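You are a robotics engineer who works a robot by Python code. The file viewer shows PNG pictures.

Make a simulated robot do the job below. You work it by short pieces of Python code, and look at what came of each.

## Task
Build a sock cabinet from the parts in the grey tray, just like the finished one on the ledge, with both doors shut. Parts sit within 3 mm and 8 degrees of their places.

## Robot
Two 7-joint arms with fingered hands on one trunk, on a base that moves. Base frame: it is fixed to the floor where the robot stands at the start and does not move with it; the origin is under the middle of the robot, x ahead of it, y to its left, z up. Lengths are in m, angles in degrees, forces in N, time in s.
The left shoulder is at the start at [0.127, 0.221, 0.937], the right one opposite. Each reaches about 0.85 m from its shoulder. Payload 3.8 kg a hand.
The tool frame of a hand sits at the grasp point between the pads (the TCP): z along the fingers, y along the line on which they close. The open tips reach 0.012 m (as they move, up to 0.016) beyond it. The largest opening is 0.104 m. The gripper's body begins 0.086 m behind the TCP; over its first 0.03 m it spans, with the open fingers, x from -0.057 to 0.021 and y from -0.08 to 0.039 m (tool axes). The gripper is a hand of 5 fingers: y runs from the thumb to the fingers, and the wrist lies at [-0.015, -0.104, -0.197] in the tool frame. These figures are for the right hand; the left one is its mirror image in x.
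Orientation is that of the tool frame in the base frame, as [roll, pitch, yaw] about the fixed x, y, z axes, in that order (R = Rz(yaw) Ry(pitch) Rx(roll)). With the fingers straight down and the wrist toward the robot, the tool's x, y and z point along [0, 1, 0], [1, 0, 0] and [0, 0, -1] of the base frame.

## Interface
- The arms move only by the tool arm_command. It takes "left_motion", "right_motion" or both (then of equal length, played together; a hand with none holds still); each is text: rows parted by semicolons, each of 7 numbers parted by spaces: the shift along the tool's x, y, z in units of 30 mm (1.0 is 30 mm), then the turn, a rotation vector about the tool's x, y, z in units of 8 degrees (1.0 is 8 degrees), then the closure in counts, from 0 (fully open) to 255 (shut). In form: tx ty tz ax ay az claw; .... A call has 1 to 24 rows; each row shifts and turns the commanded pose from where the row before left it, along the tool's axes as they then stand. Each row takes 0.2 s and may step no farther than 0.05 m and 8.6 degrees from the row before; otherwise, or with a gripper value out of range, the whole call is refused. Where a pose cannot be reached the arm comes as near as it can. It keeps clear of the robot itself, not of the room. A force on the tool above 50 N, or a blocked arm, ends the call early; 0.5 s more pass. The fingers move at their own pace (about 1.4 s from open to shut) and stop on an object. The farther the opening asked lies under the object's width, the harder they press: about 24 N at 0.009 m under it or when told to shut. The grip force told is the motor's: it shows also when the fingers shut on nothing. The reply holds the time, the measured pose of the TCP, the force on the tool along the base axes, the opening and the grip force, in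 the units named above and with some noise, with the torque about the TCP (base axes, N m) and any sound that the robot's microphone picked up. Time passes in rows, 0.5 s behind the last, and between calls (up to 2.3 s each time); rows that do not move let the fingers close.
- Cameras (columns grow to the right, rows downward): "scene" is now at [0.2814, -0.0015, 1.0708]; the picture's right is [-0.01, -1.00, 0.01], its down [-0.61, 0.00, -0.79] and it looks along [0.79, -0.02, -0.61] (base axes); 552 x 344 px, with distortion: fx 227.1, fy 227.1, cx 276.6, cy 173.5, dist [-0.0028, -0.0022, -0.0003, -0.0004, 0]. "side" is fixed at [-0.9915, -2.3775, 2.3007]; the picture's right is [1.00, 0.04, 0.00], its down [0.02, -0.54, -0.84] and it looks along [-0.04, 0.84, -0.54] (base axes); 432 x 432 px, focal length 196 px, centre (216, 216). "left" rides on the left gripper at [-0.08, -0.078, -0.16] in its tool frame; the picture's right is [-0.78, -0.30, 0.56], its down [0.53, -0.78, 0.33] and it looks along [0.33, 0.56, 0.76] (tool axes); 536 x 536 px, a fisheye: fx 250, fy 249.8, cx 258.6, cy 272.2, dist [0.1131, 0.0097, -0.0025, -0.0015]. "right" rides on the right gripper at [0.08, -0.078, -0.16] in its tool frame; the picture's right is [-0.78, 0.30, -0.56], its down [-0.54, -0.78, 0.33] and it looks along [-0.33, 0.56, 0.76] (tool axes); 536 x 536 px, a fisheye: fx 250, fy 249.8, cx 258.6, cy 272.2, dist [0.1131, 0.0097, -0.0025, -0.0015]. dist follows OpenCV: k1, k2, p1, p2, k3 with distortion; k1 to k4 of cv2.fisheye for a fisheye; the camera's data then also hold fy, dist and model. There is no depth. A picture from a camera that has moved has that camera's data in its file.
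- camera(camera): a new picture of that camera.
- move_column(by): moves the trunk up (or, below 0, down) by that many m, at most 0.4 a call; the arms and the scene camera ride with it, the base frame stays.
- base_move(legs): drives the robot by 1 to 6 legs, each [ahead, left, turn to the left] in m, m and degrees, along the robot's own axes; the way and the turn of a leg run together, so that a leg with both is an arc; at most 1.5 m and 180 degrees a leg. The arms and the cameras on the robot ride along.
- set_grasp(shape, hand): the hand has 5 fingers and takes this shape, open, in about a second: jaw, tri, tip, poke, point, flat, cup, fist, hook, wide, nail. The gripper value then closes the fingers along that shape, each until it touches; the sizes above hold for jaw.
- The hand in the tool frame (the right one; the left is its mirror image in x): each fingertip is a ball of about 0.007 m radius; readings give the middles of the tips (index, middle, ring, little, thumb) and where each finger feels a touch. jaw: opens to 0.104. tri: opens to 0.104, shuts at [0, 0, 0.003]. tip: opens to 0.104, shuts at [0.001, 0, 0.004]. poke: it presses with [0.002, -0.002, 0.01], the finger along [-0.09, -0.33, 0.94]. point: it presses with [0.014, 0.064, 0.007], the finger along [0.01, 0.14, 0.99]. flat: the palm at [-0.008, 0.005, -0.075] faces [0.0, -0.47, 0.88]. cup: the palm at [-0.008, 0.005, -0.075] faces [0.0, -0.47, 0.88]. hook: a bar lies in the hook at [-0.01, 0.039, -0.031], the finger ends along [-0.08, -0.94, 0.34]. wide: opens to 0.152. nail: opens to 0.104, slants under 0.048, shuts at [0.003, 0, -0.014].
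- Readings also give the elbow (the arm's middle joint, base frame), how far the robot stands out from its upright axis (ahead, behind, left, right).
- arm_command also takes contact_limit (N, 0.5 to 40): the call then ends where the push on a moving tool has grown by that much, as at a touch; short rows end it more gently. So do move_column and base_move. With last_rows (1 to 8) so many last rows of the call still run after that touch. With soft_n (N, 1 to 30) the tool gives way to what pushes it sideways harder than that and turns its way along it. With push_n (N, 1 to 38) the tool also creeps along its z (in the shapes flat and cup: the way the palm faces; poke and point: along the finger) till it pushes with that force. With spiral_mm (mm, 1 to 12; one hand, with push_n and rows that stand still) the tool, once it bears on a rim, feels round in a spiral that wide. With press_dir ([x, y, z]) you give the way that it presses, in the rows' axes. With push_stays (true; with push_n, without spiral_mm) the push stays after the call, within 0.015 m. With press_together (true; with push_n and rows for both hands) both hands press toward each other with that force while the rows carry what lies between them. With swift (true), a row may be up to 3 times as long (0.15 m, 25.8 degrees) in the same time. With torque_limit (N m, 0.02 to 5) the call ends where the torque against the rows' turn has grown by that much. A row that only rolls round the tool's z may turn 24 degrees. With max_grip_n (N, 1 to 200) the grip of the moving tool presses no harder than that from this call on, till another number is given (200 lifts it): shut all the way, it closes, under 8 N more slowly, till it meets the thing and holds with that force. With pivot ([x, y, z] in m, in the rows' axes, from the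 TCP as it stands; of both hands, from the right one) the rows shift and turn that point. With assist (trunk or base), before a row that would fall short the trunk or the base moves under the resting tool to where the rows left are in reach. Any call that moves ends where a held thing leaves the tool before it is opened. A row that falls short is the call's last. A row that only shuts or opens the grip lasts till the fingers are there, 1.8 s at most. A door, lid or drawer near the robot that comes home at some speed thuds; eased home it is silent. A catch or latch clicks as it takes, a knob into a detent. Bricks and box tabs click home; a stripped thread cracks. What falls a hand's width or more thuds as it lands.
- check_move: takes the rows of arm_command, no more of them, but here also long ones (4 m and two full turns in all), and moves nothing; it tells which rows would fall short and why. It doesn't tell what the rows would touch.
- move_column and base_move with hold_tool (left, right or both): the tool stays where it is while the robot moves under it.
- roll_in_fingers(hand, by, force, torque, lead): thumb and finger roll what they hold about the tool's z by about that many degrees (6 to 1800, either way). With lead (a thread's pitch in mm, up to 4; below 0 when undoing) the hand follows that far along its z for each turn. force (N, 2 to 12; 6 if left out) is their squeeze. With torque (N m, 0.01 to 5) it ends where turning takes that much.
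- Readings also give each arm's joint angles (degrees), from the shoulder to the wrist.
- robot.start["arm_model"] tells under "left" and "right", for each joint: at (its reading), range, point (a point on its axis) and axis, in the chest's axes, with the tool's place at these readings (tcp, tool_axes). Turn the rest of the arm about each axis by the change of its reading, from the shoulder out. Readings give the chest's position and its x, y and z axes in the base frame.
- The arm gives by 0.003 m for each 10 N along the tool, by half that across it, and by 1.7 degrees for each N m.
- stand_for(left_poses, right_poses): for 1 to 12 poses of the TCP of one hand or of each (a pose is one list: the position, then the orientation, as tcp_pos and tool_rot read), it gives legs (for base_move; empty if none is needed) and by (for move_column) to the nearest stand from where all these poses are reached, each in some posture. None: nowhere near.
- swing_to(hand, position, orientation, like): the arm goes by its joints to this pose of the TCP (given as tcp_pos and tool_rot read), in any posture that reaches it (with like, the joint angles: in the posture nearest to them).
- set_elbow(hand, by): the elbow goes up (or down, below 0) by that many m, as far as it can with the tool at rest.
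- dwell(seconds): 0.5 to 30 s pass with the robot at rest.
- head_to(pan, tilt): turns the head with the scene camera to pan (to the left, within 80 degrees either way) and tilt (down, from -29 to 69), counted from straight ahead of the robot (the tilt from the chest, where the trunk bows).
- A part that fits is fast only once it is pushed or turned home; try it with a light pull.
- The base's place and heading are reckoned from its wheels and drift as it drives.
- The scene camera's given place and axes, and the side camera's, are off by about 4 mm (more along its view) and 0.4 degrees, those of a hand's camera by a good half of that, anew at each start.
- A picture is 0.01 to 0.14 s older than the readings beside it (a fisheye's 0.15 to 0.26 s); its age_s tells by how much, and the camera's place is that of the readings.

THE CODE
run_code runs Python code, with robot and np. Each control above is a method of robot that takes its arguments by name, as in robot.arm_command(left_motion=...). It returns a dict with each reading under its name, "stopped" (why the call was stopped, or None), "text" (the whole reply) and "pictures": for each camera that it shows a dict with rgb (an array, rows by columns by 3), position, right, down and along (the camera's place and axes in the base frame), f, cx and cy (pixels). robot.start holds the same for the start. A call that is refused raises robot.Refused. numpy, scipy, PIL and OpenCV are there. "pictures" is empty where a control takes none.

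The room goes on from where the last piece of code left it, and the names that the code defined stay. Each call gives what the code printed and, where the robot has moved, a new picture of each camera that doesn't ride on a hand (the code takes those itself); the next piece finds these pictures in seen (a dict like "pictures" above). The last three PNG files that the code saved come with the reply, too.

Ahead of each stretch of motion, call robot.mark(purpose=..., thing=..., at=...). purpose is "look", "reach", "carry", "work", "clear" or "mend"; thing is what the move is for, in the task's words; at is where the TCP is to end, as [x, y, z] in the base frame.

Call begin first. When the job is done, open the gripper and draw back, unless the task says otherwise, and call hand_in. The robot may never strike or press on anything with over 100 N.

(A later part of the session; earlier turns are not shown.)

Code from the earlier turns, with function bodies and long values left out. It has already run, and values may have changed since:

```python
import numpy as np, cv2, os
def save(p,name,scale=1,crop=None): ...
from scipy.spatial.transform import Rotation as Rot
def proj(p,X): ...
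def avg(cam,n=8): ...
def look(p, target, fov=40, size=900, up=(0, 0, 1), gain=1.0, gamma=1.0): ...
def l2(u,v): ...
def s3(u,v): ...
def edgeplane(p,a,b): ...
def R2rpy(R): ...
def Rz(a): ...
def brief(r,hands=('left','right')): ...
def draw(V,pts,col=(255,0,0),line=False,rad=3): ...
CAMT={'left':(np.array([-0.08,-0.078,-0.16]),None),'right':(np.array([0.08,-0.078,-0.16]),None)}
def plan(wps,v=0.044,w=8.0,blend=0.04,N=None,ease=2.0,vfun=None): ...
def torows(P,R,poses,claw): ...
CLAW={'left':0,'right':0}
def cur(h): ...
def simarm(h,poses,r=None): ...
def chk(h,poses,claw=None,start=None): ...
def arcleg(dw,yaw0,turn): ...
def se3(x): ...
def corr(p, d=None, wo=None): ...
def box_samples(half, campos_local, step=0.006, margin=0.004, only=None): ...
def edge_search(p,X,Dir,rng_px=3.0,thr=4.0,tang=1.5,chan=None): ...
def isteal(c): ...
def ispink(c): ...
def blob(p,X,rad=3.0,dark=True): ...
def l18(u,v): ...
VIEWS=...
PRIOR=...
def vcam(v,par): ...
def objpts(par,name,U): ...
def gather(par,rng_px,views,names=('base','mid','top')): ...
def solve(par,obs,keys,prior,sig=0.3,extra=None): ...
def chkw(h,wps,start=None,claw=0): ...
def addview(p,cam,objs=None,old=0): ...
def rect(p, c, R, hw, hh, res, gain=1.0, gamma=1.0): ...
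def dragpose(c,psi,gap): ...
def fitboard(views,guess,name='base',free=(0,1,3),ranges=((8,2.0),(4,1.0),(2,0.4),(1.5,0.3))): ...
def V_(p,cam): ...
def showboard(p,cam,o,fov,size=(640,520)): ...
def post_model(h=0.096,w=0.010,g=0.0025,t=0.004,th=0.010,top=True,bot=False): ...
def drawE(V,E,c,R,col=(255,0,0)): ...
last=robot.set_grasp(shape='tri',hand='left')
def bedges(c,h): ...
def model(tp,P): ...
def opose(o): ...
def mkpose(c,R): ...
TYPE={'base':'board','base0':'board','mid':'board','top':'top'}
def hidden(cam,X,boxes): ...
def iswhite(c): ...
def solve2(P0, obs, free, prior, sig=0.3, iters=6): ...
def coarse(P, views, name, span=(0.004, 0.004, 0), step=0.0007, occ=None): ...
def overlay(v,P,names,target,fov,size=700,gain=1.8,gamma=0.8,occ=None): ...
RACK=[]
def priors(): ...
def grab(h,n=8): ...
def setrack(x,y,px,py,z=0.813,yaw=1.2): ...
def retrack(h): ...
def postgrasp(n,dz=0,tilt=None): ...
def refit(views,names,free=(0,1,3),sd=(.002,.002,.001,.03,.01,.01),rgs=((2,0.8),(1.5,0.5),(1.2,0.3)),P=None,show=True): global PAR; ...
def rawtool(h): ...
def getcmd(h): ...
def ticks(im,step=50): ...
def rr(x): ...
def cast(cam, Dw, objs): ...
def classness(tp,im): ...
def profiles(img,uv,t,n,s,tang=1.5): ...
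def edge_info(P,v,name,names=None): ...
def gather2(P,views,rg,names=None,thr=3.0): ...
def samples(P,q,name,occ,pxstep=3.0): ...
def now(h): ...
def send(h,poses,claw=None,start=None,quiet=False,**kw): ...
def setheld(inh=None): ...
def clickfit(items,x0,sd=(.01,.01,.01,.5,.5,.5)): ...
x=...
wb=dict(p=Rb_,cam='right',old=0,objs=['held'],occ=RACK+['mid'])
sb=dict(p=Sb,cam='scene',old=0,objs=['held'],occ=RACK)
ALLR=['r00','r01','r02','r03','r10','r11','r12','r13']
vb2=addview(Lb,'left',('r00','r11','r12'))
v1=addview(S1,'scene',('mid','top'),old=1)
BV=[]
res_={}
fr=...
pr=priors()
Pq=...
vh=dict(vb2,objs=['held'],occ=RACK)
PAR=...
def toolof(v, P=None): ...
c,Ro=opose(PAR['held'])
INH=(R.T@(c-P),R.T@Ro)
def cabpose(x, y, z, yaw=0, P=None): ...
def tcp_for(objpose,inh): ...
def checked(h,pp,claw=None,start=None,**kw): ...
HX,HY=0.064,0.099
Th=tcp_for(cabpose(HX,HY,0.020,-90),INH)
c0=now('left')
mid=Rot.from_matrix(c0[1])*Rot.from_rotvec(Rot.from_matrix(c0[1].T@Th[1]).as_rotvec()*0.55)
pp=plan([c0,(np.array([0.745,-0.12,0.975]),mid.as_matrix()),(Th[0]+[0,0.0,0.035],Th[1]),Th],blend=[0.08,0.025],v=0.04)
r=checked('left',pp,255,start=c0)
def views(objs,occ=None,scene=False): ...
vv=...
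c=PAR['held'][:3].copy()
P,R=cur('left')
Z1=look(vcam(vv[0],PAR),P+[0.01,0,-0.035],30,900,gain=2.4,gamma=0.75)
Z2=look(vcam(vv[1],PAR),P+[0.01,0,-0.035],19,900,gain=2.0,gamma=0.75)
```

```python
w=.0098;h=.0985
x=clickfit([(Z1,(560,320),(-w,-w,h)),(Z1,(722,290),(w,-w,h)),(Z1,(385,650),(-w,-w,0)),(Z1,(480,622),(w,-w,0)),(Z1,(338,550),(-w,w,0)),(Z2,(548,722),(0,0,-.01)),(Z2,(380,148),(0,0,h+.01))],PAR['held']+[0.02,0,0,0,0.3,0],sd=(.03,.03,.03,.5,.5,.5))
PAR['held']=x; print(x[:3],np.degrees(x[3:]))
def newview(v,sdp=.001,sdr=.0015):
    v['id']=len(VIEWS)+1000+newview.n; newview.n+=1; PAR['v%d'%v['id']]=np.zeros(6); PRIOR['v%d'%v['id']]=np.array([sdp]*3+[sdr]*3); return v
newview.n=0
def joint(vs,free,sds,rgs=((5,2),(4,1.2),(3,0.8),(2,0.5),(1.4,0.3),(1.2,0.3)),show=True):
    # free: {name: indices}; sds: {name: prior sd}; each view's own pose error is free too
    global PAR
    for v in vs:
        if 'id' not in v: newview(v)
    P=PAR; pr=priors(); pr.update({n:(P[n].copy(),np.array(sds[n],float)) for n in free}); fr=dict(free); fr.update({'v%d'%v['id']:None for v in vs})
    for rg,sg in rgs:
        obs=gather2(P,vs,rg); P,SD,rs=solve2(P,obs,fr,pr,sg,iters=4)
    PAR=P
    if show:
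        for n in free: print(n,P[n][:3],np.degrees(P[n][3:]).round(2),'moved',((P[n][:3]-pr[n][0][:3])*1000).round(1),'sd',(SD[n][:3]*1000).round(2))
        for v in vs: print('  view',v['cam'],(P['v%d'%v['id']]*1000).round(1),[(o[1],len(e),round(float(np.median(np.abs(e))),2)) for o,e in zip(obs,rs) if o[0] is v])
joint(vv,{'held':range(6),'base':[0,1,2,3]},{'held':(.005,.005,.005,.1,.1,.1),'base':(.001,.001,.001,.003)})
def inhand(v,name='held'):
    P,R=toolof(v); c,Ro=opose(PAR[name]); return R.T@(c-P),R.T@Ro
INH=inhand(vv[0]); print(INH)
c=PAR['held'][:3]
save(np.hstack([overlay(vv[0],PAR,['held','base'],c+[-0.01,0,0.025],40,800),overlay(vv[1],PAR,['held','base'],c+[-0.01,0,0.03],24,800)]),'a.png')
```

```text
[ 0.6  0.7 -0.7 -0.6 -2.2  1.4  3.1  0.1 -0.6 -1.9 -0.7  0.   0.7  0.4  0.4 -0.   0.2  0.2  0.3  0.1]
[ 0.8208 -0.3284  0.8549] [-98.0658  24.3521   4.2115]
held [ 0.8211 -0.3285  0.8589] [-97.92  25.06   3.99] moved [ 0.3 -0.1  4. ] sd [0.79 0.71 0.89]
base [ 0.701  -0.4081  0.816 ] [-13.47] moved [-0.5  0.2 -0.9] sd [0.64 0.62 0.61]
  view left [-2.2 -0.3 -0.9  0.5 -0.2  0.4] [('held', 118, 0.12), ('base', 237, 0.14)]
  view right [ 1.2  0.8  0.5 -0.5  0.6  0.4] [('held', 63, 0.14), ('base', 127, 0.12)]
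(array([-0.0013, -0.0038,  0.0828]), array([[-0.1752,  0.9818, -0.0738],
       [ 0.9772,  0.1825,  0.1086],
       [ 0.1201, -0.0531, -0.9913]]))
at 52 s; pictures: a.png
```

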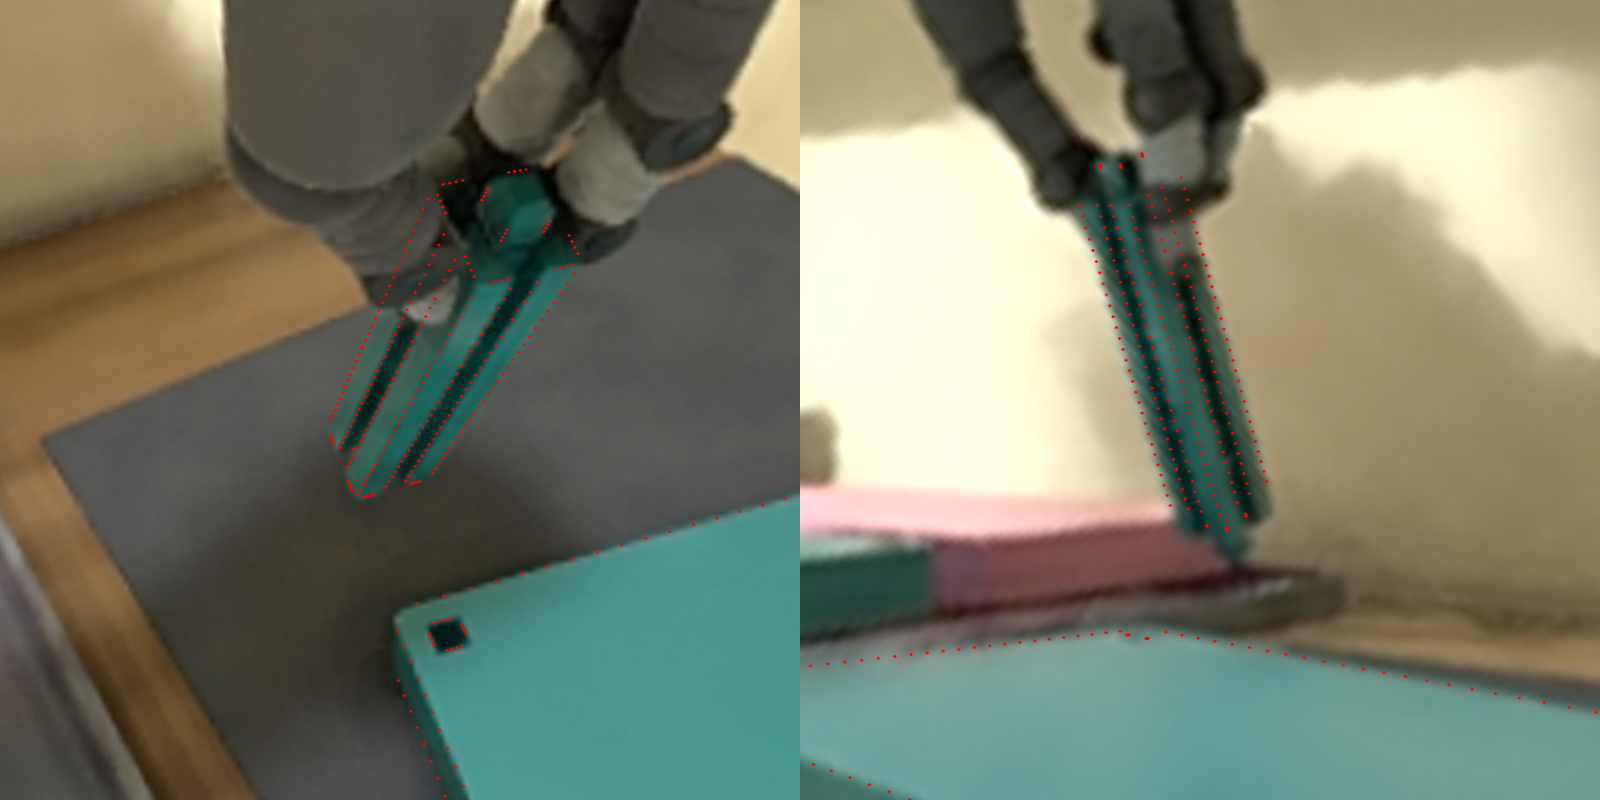

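```python
def goto_obj(target,v,name='held',via=None,speed=0.02,w=6,claw=None,**kw):
    # move so that the held part, as measured in view v, gets to target (relative move of the commanded pose)
    c0=now('left'); c,Ro=opose(PAR[name]); Pm,Rm=toolof(v); out=[c0]
    for T_ in (via or [])+[target]:
        Pn,Rn=tcp_for(T_,(Rm.T@(c-Pm),Rm.T@Ro)); out.append((c0[0]+Pn-Pm,Rn@Rm.T@c0[1]))
    return checked('left',plan(out,v=speed,w=w,blend=0.008),claw,start=c0,**kw)
def rel(name='held'):
    c,R=opose(PAR[name]); cb,Rb=cabpose(0,0,0); return Rb.T@(c-cb),Rb.T@R
def showrel(hole,yaw,name='held',th=0.010):
    c,R=rel(name); tip=c-R[:,2]*th; print('tip rel hole mm',((tip-np.array(hole))*1000).round(2),'rot deg',np.degrees(Rot.from_matrix(R@Rz(yaw).T).as_rotvec()).round(2))
r=goto_obj(cabpose(HX,HY,0.016,-90),vv[0]); print(last['left_fingertips'])
setheld(); vv=views(['held','base'])
joint(vv,{'held':range(6),'base':[0,1,2,3]},{'held':(.003,.003,.003,.05,.05,.05),'base':(.001,.001,.001,.003)})
INH=inhand(vv[0]); print(INH); showrel((HX,HY,0),-90)
c=PAR['held'][:3]
save(np.hstack([overlay(vv[0],PAR,['held','base'],c+[0,0,0.02],34,800),overlay(vv[1],PAR,['held','base'],c+[0,0,0.03],22,800)]),'a.png')
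```

```text
t=53.9 stopped=stopped in row 6 (left hand): the arm was blocked (hand on something outside); the commanded pose is now the measured one
L pos [0.7913, -0.3209, 0.9236] rot [174.1, 0.5, -2.4] F [0.0, -0.3, 0.3] T [-0.01, -0.03, 0.02] w 0.0047 gf 24.2 q [-57.8, 146.1, 16.8, 83.9, 19.3, 39.4, 70.4] elbow [0.5979, -0.0779, 1.3308]
left_touch: [[-0.0088, 0.0139, 0.0032], [0.0043, -0.0024, -0.0024], -, -, [-0.006, -0.0034, 0.0028]]
left joints allow a turn about the tool's z of: [20.0, -130.0]
the left wrist leant on something, up to 18 N
stops so far: 2
stopped in row 6 (left hand): the arm was blocked (hand on something outside); the commanded pose is now the measured one
  err mm [-1.1  0.7  1.5] deg [ 0.19 -3.78  0.86]
[[-0.008, 0.0138, 0.0041], [0.0092, -0.0013, -0.0033], [0.0249, -0.0045, -0.0655], [0.0373, -0.006, -0.0692], [-0.0051, -0.0034, 0.0005]]
held [ 0.79   -0.3267  0.8407] [-103.13    4.31    0.81] moved [ 0.8 -1.2 -0.2] sd [0.66 0.7  0.82]
base [ 0.701  -0.4079  0.8168] [-13.57] moved [0.1 0.2 0.8] sd [0.64 0.61 0.61]
  view left [ 0.  -0.6  0.5 -0.4 -0.5  0.1] [('held', 149, 0.16), ('base', 197, 0.1)]
  view right [ 0.1  0.6  0.7 -0.6  0.1  0.1] [('held', 64, 0.11), ('base', 137, 0.14)]
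(array([-0.0004, -0.0033,  0.0829]), array([[-0.1865,  0.9788, -0.0846],
       [ 0.9755,  0.1947,  0.1021],
       [ 0.1164, -0.0635, -0.9912]]))
tip rel hole mm [4.16 0.87 3.21] rot deg [ 0.82 -4.31  0.4 ]
at 54 s; pictures: scene, side, a.png
```

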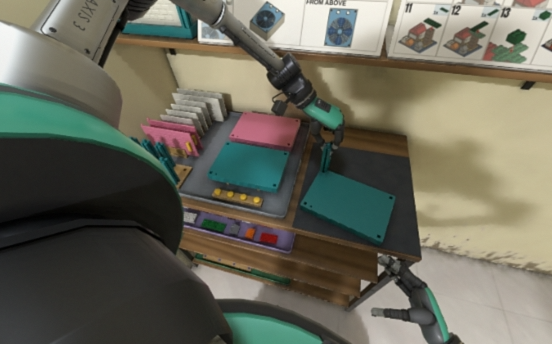

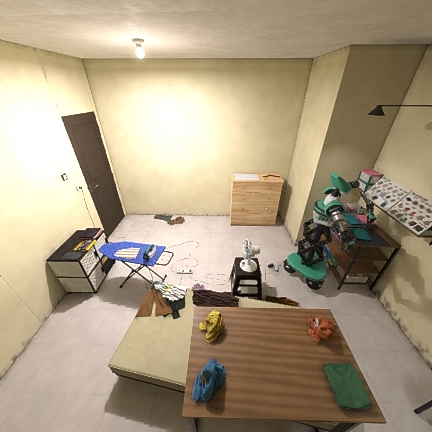

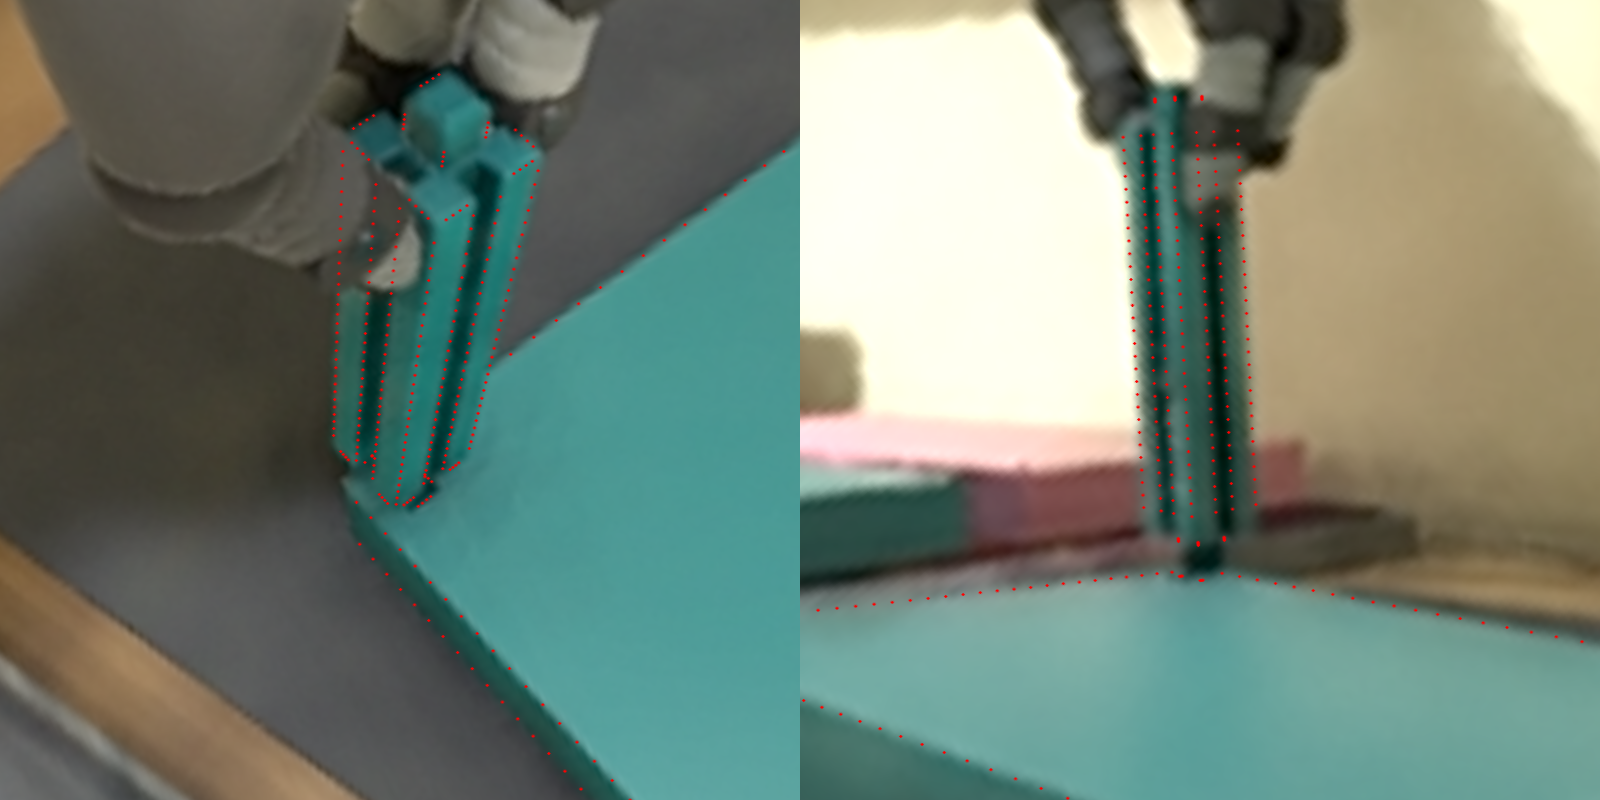

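```python
def planeof(v,a,b):
    q=vcam(v,PAR); return edgeplane(q,a,b)
pl=[planeof(v1,s3(630,541),s3(1560,463)),planeof(VIEWS[6],l2(300,2),l2(945,618)),planeof(VIEWS[3],l2(268,332),l2(630,3))]
for y in (0.2,-0.1,-0.3,-0.5):
    A=np.array([[n[0],n[2]] for n,c in pl]); b=np.array([c-n[1]*y for n,c in pl]); print(y,np.linalg.lstsq(A,b,rcond=None)[0])
LEDGE=lambda y:0.830-0.030*y
P,R=cur('left'); W=P+R@np.array([0.015,-0.104,-0.197]); print('wrist',W,'dist',np.hypot(LEDGE(W[1])-W[0],max(1.128-W[2],0)))
SPH=np.array([[0.015,-0.104,-0.197,0.052],[0.015,-0.071,-0.153,0.040],[0.015,-0.052,-0.128,0.039],[0.0,-0.02,-0.102,0.026],[0.035,-0.02,-0.102,0.026],
 [-0.003,0.008,-0.082,0.021],[0.038,0.008,-0.082,0.021],[-0.008,0.036,-0.062,0.015],[0.015,0.038,-0.062,0.014],[0.044,0.03,-0.066,0.014],[-0.002,-0.03,-0.07,0.02],
 [-0.085,-0.086,-0.171,0.024],[-0.05,-0.083,-0.168,0.012]])
def handspheres(h,P,R,extra=None):
    S=SPH.copy() if extra is None else np.vstack([SPH,extra])
    if h=='right': S[:,0]*=-1
    return S[:,:3]@R.T+P,S[:,3]
def dbox(X,lo,hi): return np.linalg.norm(np.maximum(np.maximum(np.array(lo)-X,X-np.array(hi)),0),axis=1)
def envdist(X):
    Xs=X.copy(); Xs[:,0]-=LEDGE(X[:,1])
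    d={'ledge':dbox(Xs,[0,-0.87,1.128],[0.3,0.31,1.148]),'model':dbox(Xs,[0.015,0.04,1.14],[0.3,0.28,1.43]),
       'poster':np.where(X[:,2]>1.148,(0.012+(X[:,2]-1.148)*0.6-Xs[:,0])*0.857,9),'wall':np.where(X[:,0]>0.2,0.30-X[:,1],9),'back':0.2-Xs[:,0],
       'table':dbox(X,[0.60,-0.595,0.77],[1.05,0.31,0.803])}
    return d
OBST=[]
def clearance(h,poses,extra=None,parts=None,show=True):
    worst={}
    parts=OBST if parts is None else parts
    boxes=[(n,*opose(PAR[n]),model(TYPE[n],PAR)[0]) for n in parts]
    for i,(P,R) in enumerate(poses):
        X,r=handspheres(h,P,R,extra); d=envdist(X)
        for n,c,Ro,B in boxes:
            Xl=(X-c)@Ro; d[n]=np.min([dbox(Xl,b[:3]-b[3:],b[:3]+b[3:]) for b in B],0)
        if h=='left':
            Xo,ro=handspheres('right',*cur('right'),np.array([[0.01,0.055,-0.02,0.03],[0,-0.05,-0.02,0.02]])); d['other']=(np.linalg.norm(X[:,None]-Xo[None],axis=2)-ro).min(1)
        for k,v in d.items():
            g=v-r; j=g.argmin()
            if k not in worst or g[j]<worst[k][0]: worst[k]=(g[j],i,j)
    ws=sorted(worst.items(),key=lambda t:t[1][0])
    if show: print('clear mm:',', '.join('%s %.0f (row %d, s%d)'%(k,v[0]*1000,v[1],v[2]) for k,v in ws[:3]))
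    return ws[0][1][0]
clearance('left',[cur('left')])
def checked(h,pp,claw=None,start=None,minclear=0.004,extra=None,**kw):
    st_=start or now(h); q=pp if len(pp)<=24 else [pp[int(i)] for i in np.linspace(0,len(pp)-1,24).round()]
    if clearance(h,pp,extra)<minclear: print('NOT MOVED: too close'); return None
    t=robot.check_move(**{h+'_motion':';'.join(torows(*st_,q,CLAW[h]))})['text'].split('\n')[0]
    if not t.startswith('every row'): print('NOT MOVED:',t); return None
    return send(h,pp,claw,start=st_,**kw)
def plan_obj(target,v,name='held',via=None,speed=0.02,w=6,blend=0.008,c0=None):
    c0=c0 or now('left'); c,Ro=opose(PAR[name]); Pm,Rm=toolof(v); out=[c0]
    for T_ in (via or [])+[target]:
        Pn,Rn=tcp_for(T_,(Rm.T@(c-Pm),Rm.T@Ro)); out.append((c0[0]+Pn-Pm,Rn@Rm.T@c0[1]))
    return plan(out,v=speed,w=w,blend=blend),c0
pp,c0=plan_obj(cabpose(HX,HY,0.016,0),vv[0],w=8); print(len(pp))
for k in (0,1,2,4): clearance('left',pp[k:])
print(robot.check_move(left_motion=';'.join(torows(*c0,pp,255)))['text'].split('\n')[0])
```

```text
0.2 [0.8273 1.1273]
-0.1 [0.8383 1.1267]
-0.3 [0.8456 1.1263]
-0.5 [0.8529 1.1258]
wrist [ 0.8131 -0.198   1.1087] dist 0.02989852430452451
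clear mm: ledge -22 (row 0, s0), table 167 (row 0, s10), back 171 (row 0, s0)
13
clear mm: ledge -16 (row 0, s0), table 167 (row 0, s10), back 178 (row 0, s0)
clear mm: ledge -3 (row 0, s0), table 167 (row 0, s10), back 187 (row 2, s9)
clear mm: ledge 13 (row 0, s0), table 167 (row 0, s10), back 187 (row 1, s9)
clear mm: ledge 46 (row 0, s0), table 168 (row 0, s10), back 188 (row 0, s9)
every row is in reach
at 54 s; pictures: scene, side
```

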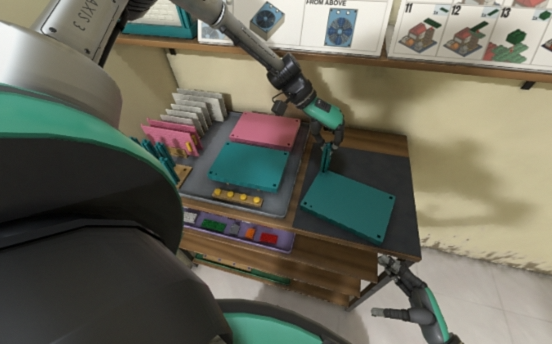

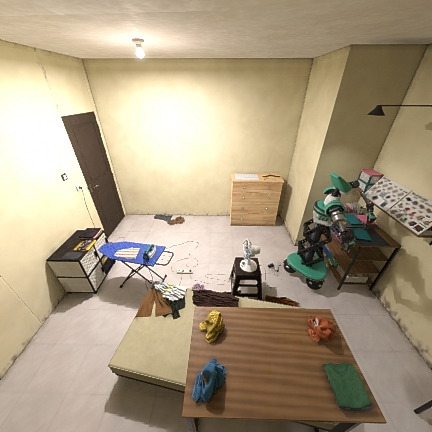

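```python
LEDGE=lambda y:0.8335-0.036*y
robot.mark(purpose='mend',thing='post 1, wrist away from the ledge',at=pp[-1][0].tolist())
r=send('left',pp,255,start=c0); print(last['left_fingertips'])
setheld(); vv=views(['held','base'])
joint(vv,{'held':range(6),'base':[0,1,2,3]},{'held':(.003,.003,.003,.05,.05,.05),'base':(.001,.001,.001,.003)})
INH=inhand(vv[0]); print(INH); showrel((HX,HY,0),0)
c=PAR['held'][:3]
save(np.hstack([overlay(vv[0],PAR,['held','base'],c+[0,0,0.02],34,800),overlay(vv[1],PAR,['held','base'],c+[0,0,0.03],22,800)]),'a.png')
```

```text
t=57.0 stopped=None
L pos [0.782, -0.3188, 0.9268] rot [173.9, 4.9, 87.4] F [0.1, -0.2, 0.5] T [0.0, -0.01, -0.01] w 0.0046 gf 24.2 q [-60.4, 134.7, 35.7, 116.6, 36.6, -52.4, 116.7] elbow [0.5906, -0.0342, 1.3109]
left_touch: [[-0.0089, 0.0144, 0.0032], [0.0035, -0.0017, -0.0015], -, -, [-0.0062, -0.0045, 0.0015]]
left joints allow a turn about the tool's z of: [130.0, -40.0]
the left wrist leant on something, up to 4 N
stops so far: 2
  err mm [ 1.5 -0.3  0.6] deg [-0.08 -0.04  0.31]
[[-0.008, 0.0138, 0.0041], [0.0089, -0.0016, -0.0041], [0.0249, -0.0045, -0.0655], [0.0373, -0.006, -0.0692], [-0.0051, -0.0034, 0.0005]]
held [ 0.7865 -0.328   0.8441] [-13.57  -0.86  -0.68] moved [-0.7 -1.5 -0.3] sd [0.81 0.69 1.42]
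base [ 0.7014 -0.4081  0.8176] [-13.2] moved [ 0.4 -0.2  0.8] sd [0.65 0.62 0.6 ]
  view left [0.4 1.1 0.1 0.5 0.9 1.9] [('held', 127, 0.09), ('base', 85, 0.08)]
  view right [ 0.  -0.3  0.4  0.  -0.1 -0.5] [('held', 37, 0.12), ('base', 123, 0.13)]
(array([-0.0021, -0.003 ,  0.0825]), array([[-0.1887,  0.9797, -0.0681],
       [ 0.9761,  0.1947,  0.0967],
       [ 0.1079, -0.0482, -0.993 ]]))
tip rel hole mm [ 0.66 -1.74  5.76] rot deg [-0.86 -0.68 -0.38]
at 57 s; pictures: scene, side, a.png
```

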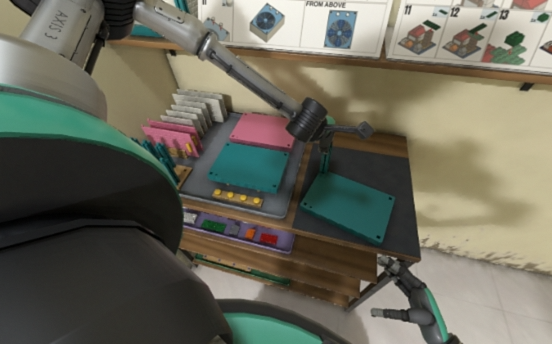

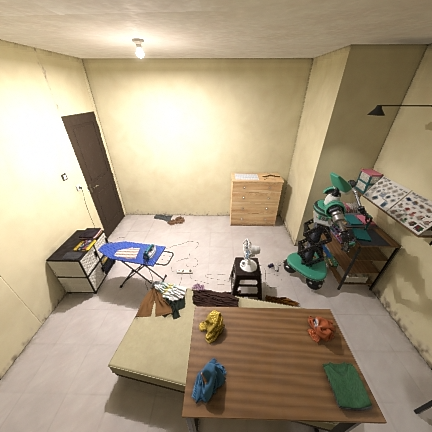

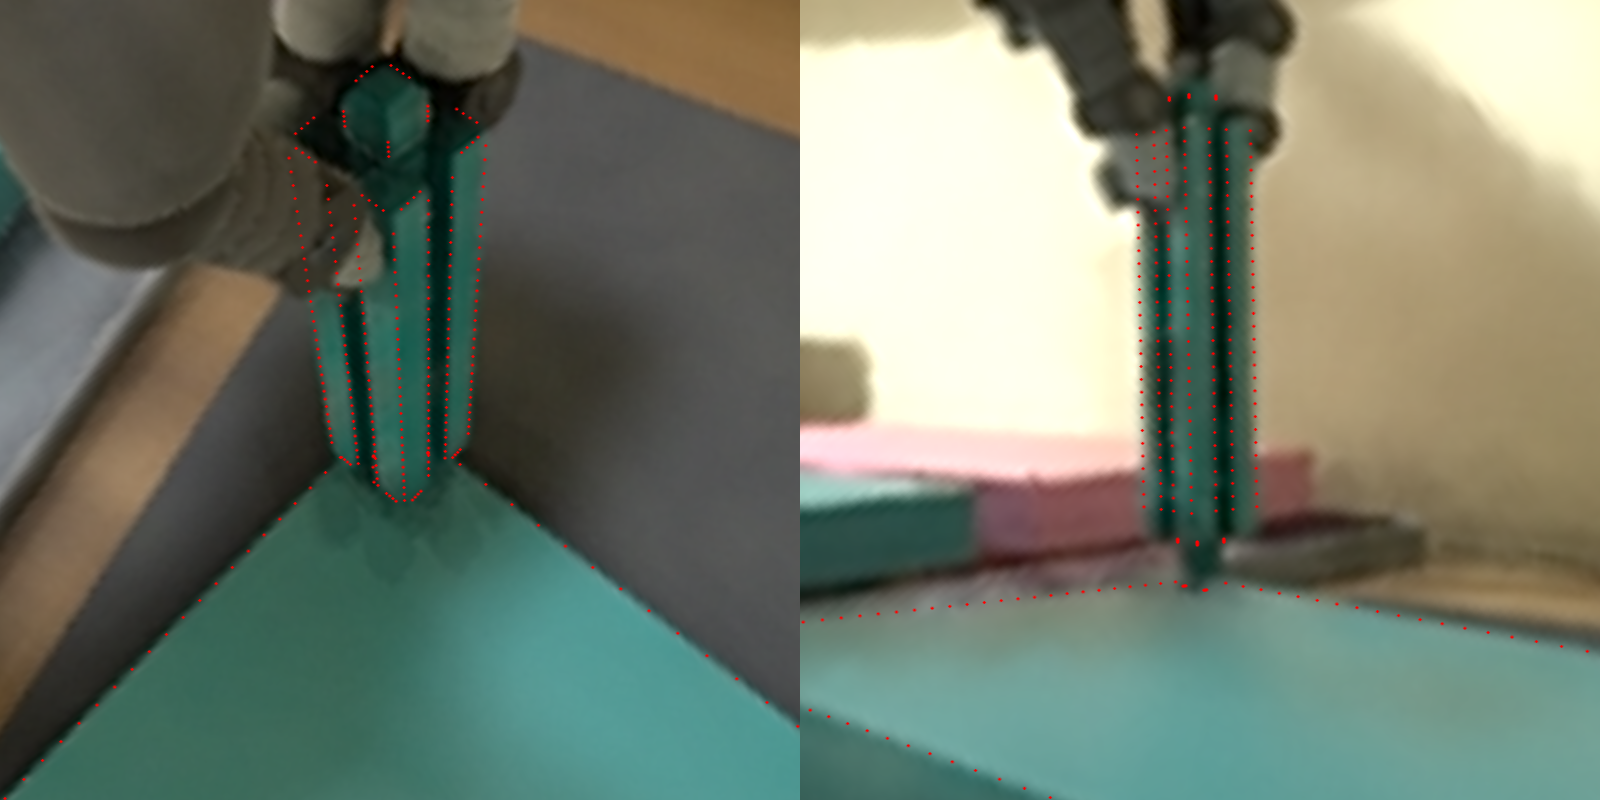

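```python
def samples(P,q,name,occ,pxstep=3.0):
    B,E=model(TYPE[name],P); c,R=opose(P[name]); ei=[];tt=[]
    UV=proj(q,(E@R.T+c).reshape(-1,3)).reshape(-1,2,2); Ls=np.linalg.norm(UV[:,1]-UV[:,0],axis=1)
    for i,Lp in enumerate(Ls):
        if Lp<2.0: continue
        n=int(min(max((Lp-3)/pxstep,4),30)); m=min(2.2/Lp,0.42); t=np.linspace(m,1-m,n); ei+=[i]*n; tt+=list(t)
    ei=np.array(ei,int); tt=np.array(tt)
    if len(ei)==0: return ei,tt,np.zeros((0,3)),np.zeros((0,3))
    X=(E[ei,0]+(E[ei,1]-E[ei,0])*tt[:,None])@R.T+c; D=(E[ei,1]-E[ei,0])@R.T; D/=np.linalg.norm(D,axis=1,keepdims=True)
    boxes=[(*opose(P[n]),model(TYPE[n],P)[0]) for n in set(list(occ)+[name])]
    ok=~hidden(q['position'],X,boxes)&((X-q['position'])@q['along']>0.02)
    return ei[ok],tt[ok],X[ok],D[ok]
PAR['post']=np.array([0.010,0.0026,0.100,0.004,0.010]); d=PAR['held'][:3]-vcam(vv[0],PAR)['position']; PAR['held'][:3]+=d*0.015
joint(vv,{'held':range(6),'base':[0,1,2,3],'post':[0,1,2]},{'held':(.003,.003,.003,.05,.05,.05),'base':(.001,.001,.001,.003),'post':(.0003,.0003,.003,.001,.001)},rgs=((3,0.8),(2.5,0.6),(2,0.5),(1.4,0.3),(1.2,0.3)))
INH=inhand(vv[0]); showrel((HX,HY,0),0)
c=PAR['held'][:3]
save(np.hstack([overlay(vv[0],PAR,['held','base'],c+[0,0,0.0],16,700),overlay(vv[1],PAR,['held','base'],c+[0,0,0.0],8,700)]),'a.png')
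```

```text
held [ 0.7878 -0.3274  0.8414] [-13.54  -0.82  -0.74] moved [-0.3 -0.2  0.9] sd [0.79 0.69 1.05]
base [ 0.7016 -0.4082  0.8179] [-13.1] moved [ 0.1 -0.1  0.2] sd [0.65 0.62 0.59]
post [0.0099 0.0026 0.0999] [0.23 0.57] moved [-0.1  0.  -0.1] sd [0.1  0.1  2.19]
  view left [ 0.4  0.9 -0.   0.1  0.5  1. ] [('held', 127, 0.09), ('base', 86, 0.06)]
  view right [-0.  -0.6  0.3  0.1 -0.  -0.7] [('held', 40, 0.1), ('base', 122, 0.13)]
tip rel hole mm [ 1.79 -0.86  2.83] rot deg [-0.83 -0.74 -0.45]
at 57 s; pictures: a.png
```

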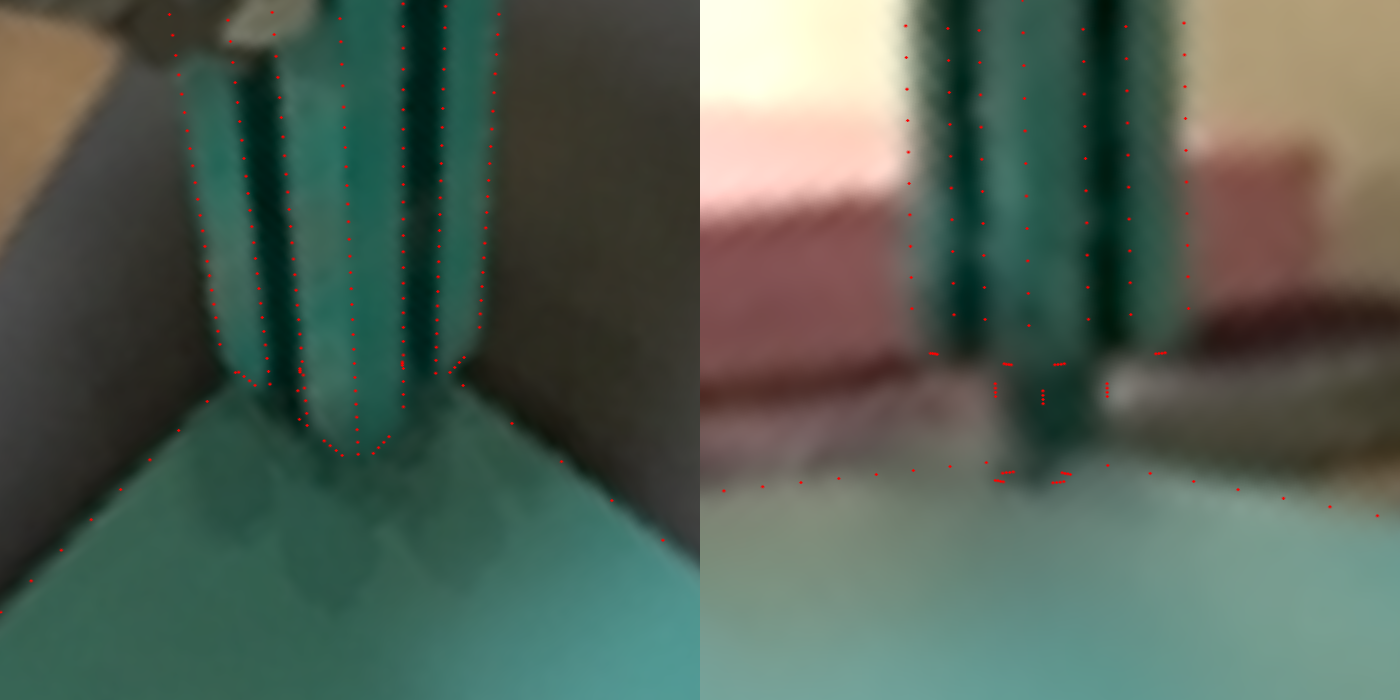

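```python
robot.mark(purpose='work',thing='post 1 into the rear left hole',at=[0.78,-0.318,0.912])
pp,c0=plan_obj(cabpose(HX,HY,0.012,0),vv[0],speed=0.002,w=1)
dn=[(pp[-1][0]-[0,0,0.002*k],pp[-1][1]) for k in range(1,8)]
z0=cur('left')[0][2]
r=send('left',pp[-2:]+dn,255,start=c0,contact_limit=6); print('sank',cur('left')[0][2]-z0)
setheld(); vv=views(['held','base'])
FH={'held':range(6),'base':[0,1,2,3]}; SH={'held':(.003,.003,.003,.05,.05,.05),'base':(.001,.001,.001,.003)}
joint(vv,FH,SH); showrel((HX,HY,0),0)
c=PAR['held'][:3]
save(np.hstack([overlay(vv[0],PAR,['held','base'],c+[0,0,0.0],16,500),overlay(vv[1],PAR,['held','base'],c+[0,0,0.0],8,500)]),'a.png')
```

```text
t=59.7 stopped=stopped in row 9 (left hand): the force on the tool changed by as much as was asked; the commanded pose now lies on the row's line, as far along as the tool got
L pos [0.7817, -0.321, 0.9136] rot [174.3, 4.0, 87.3] F [-0.7, 0.4, 0.1] T [0.05, -0.02, 0.02] w 0.0046 gf 24.4 q [-62.3, 136.4, 36.0, 115.1, 36.4, -52.6, 117.2] elbow [0.5932, -0.0399, 1.3086]
left_touch: [[-0.0078, 0.0142, 0.0035], [0.0044, -0.0027, -0.0021], -, -, [-0.0059, -0.0039, 0.0036]]
left joints allow a turn about the tool's z of: [120.0, -30.0]
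stops so far: 2
stopped in row 9 (left hand): the force on the tool changed by as much as was asked; the commanded pose now lies on the row's line, as far along as the tool got
  err mm [ 1.2 -2.1  2.2] deg [-0.08 -0.25 -0.28]
sank -0.01319999999999999
held [ 0.7873 -0.3273  0.8292] [-13.51   0.44  -0.02] moved [-0.4  1.1  0.5] sd [0.77 0.7  0.78]
base [ 0.7013 -0.4085  0.8177] [-13.44] moved [-0.3 -0.3 -0.2] sd [0.64 0.62 0.59]
  view left [-0.2  0.2 -0.3 -0.8 -0.7 -1.4] [('held', 114, 0.09), ('base', 91, 0.06)]
  view right [ 0.2 -0.4  0.4  0.6  0.5 -0.3] [('held', 63, 0.11), ('base', 121, 0.12)]
tip rel hole mm [ 0.82  0.13 -9.18] rot deg [ 0.44 -0.02 -0.07]
at 60 s; pictures: scene, side, a.png
```

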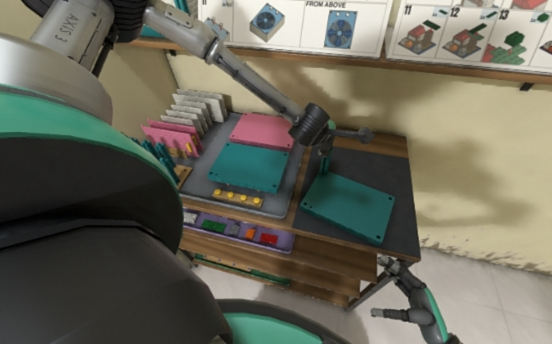

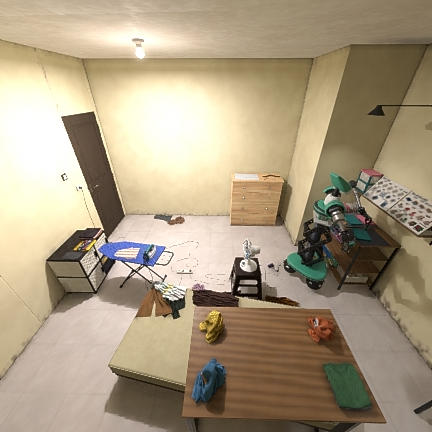

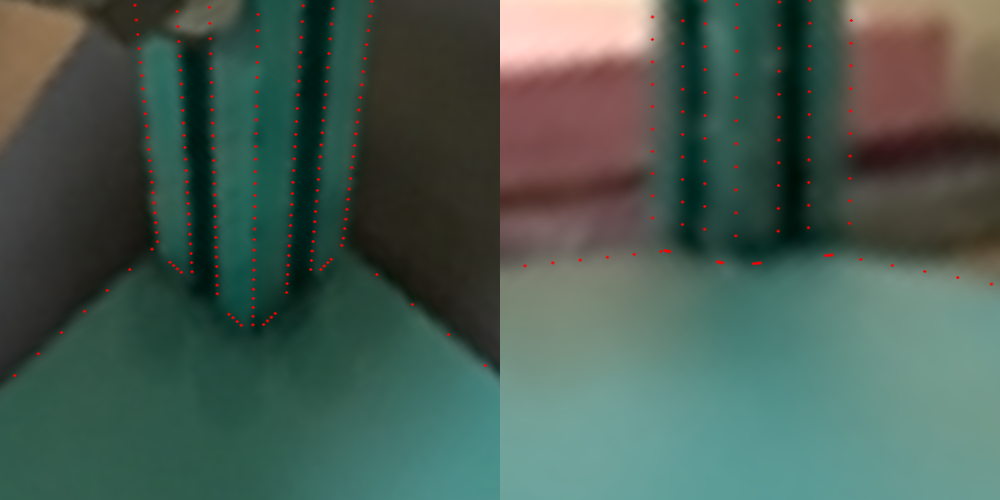

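```python
def press(h,n,rows=4,dirw=(0,0,-1),**kw):
    global last
    P,R=cur(h); d=R.T@np.array(dirw,float)
    last=robot.arm_command(**{h+'_motion':';'.join(['0 0 0 0 0 0 %d'%CLAW[h]]*rows)},push_n=n,press_dir=d.round(4).tolist(),**kw); brief(last,[h]); print('  moved mm',((cur(h)[0]-P)*1000).round(1))
press('left',15,5)
```

```text
t=60.9 stopped=None
L pos [0.7808, -0.319, 0.9134] rot [174.1, 4.3, 87.7] F [-0.8, 1.5, 13.7] T [-0.02, -0.01, -0.04] w 0.0047 gf 24.3 q [-62.8, 136.2, 36.2, 114.8, 36.1, -52.5, 117.7] elbow [0.5937, -0.0428, 1.3086]
left_mean force: [-1.21, 1.64, 11.62]
left_touch: [[-0.0069, 0.014, 0.003], [0.0039, -0.0015, -0.0027], -, -, [-0.006, -0.0036, 0.0031]]
right_mean force: [0.03, -0.18, 0.11]
left joints allow a turn about the tool's z of: [120.0, -30.0]
stops so far: 2
  moved mm [-0.9  2.  -0.2]
at 61 s; pictures: scene, side
```

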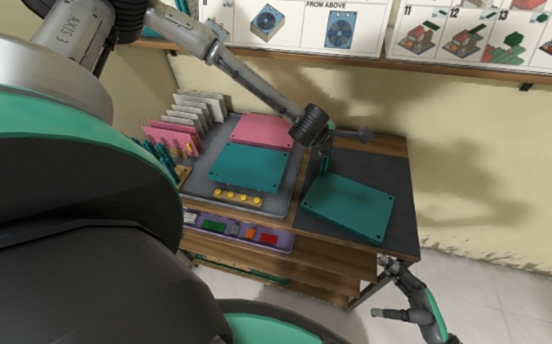

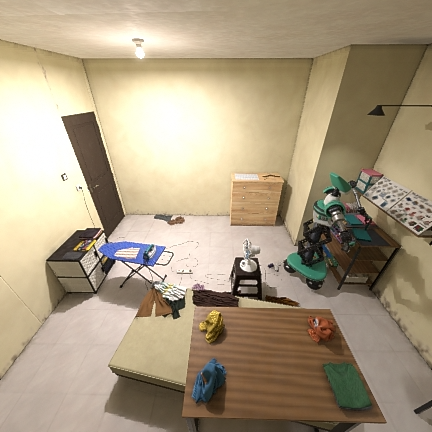

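```python
v0=views(['held','base']); z0=cur('left')[0][2]; c0=now('left'); print(c0[0]-cur('left')[0])
T=(c0[0]+[0,0,cur('left')[0][2]-c0[0][2]+0.003],c0[1])
send('left',[((c0[0]+T[0])/2,c0[1]),T,T,T,T],255,start=c0,contact_limit=4); print('rose',cur('left')[0][2]-z0)
v1_=views(['held','base']); c=PAR['held'][:3]
save(np.vstack([np.hstack([look(vcam(v[0],PAR),c,20,500,gain=1.8,gamma=0.8)['rgb'],look(vcam(v[1],PAR),c+[-0.05,0,0],26,(900,500),gain=1.8,gamma=0.8)['rgb']]) for v in (v0,v1_)]),'a.png')
```

```text
[-0.0002  0.0001 -0.0075]
t=61.9 stopped=stopped in row 2 (left hand): the force on the tool changed by as much as was asked; the commanded pose now lies on the row's line, as far along as the tool got
L pos [0.781, -0.3188, 0.9137] rot [174.2, 4.2, 87.6] F [0.3, 0.0, -0.3] T [0.01, 0.0, 0.02] w 0.0046 gf 23.6 q [-62.4, 136.2, 36.1, 115.2, 36.4, -52.8, 117.5] elbow [0.595, -0.0384, 1.3076]
left_touch: [[-0.0092, 0.0142, 0.0032], [0.0044, -0.0016, -0.0023], -, -, [-0.0054, -0.0034, 0.0028]]
left joints allow a turn about the tool's z of: [120.0, -30.0]
stops so far: 2
stopped in row 2 (left hand): the force on the tool changed by as much as was asked; the commanded pose now lies on the row's line, as far along as the tool got
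  err mm [ 0.4  0.1 -2.7] deg [-0.29 -0.33  0.08]
rose 0.00029999999999996696
at 62 s; pictures: scene, side, a.png
```

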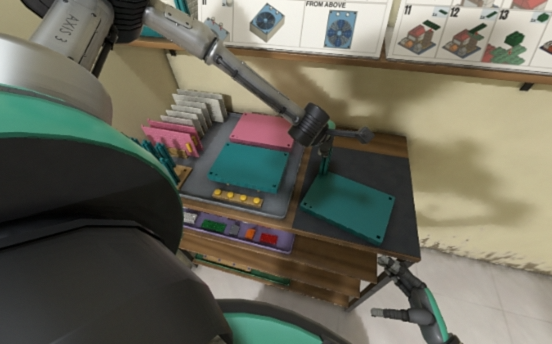

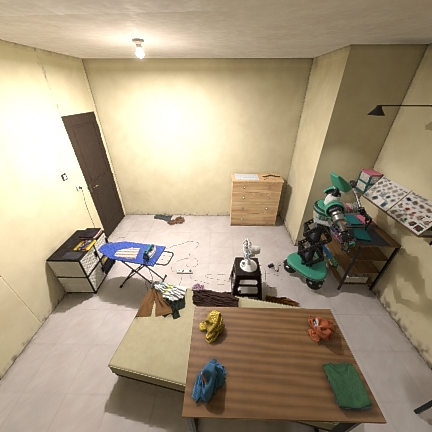

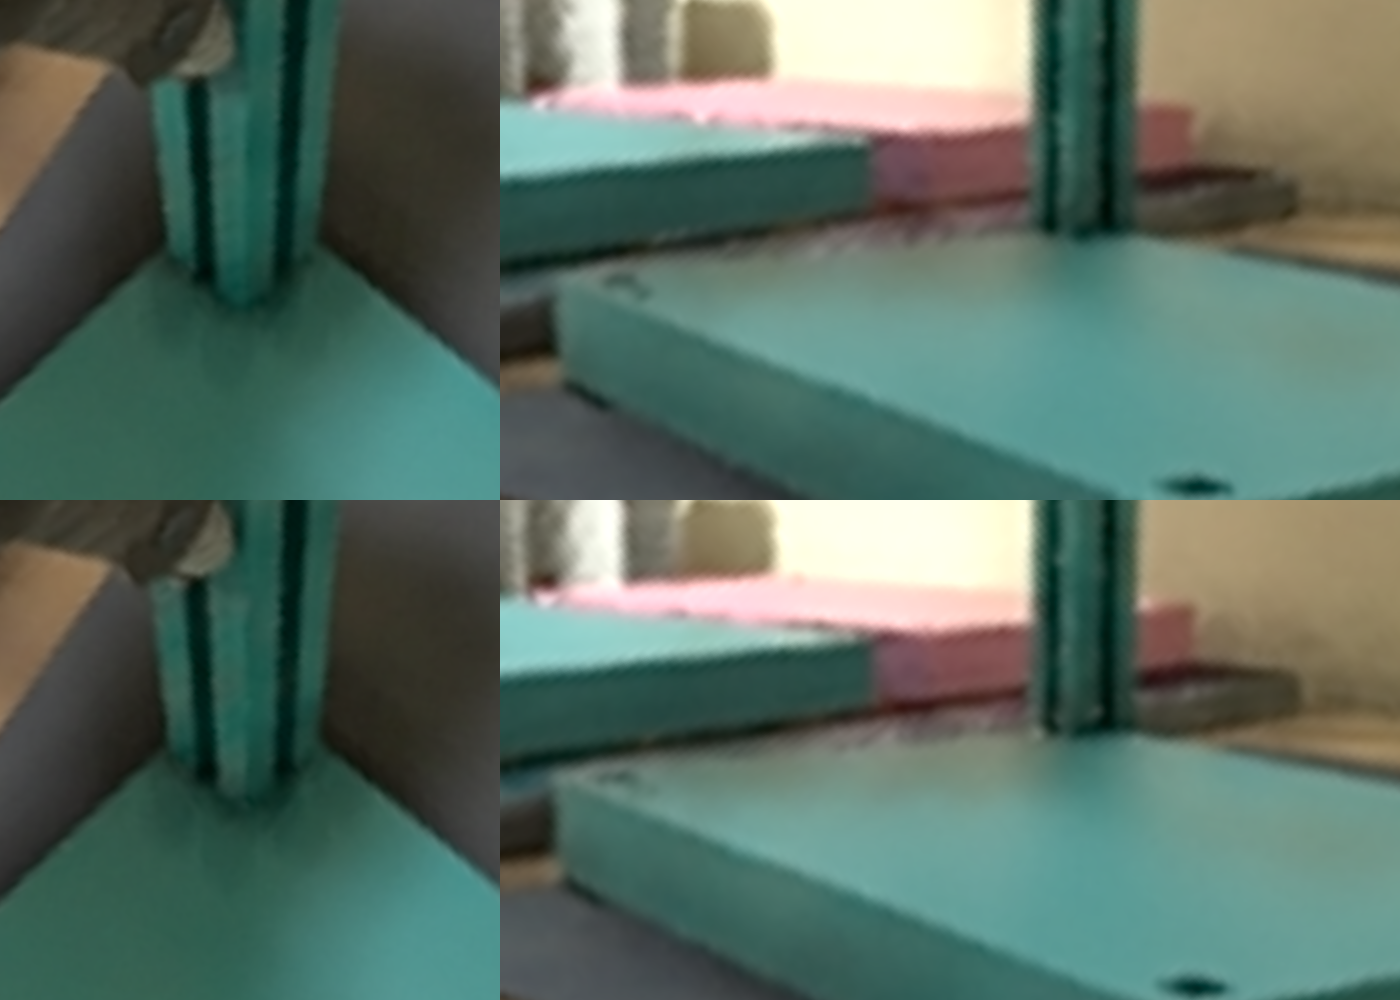

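```python
z0=cur('left')[0][2]; c0=now('left'); print(c0[0]-cur('left')[0])
T=(c0[0]+[0,0,0.0028],c0[1])
send('left',[((c0[0]+T[0])/2,c0[1]),T,T,T,T],255,start=c0); print('rose',cur('left')[0][2]-z0)
v1_=views(['held','base']); c=PAR['held'][:3]
save(np.vstack([np.hstack([look(vcam(v[0],PAR),c,20,400,gain=1.8,gamma=0.8)['rgb'],look(vcam(v[1],PAR),c+[-0.05,0,0],26,(800,400),gain=1.8,gamma=0.8)['rgb']]) for v in (v0,v1_)]),'a.png')
```

```text
[-0.0004 -0.0002 -0.0001]
t=62.9 stopped=None
L pos [0.781, -0.3203, 0.9158] rot [174.2, 4.2, 87.6] F [0.6, 0.1, -0.5] T [0.06, 0.0, 0.01] w 0.0046 gf 23.8 q [-62.0, 136.0, 36.1, 115.4, 36.8, -52.8, 117.2] elbow [0.5926, -0.0404, 1.309]
left_mean force: [-0.03, -0.09, 0.12]
left_touch: [[-0.0085, 0.0136, 0.0033], [0.0043, -0.0015, -0.0019], -, -, [-0.0064, -0.0043, 0.0027]]
right_mean force: [0.07, 0.17, -0.35]
left joints allow a turn about the tool's z of: [120.0, -30.0]
stops so far: 2
  err mm [ 0.4 -1.3 -0.6] deg [-0.31 -0.33  0.07]
rose 0.0020999999999999908
at 63 s; pictures: scene, side, a.png
```

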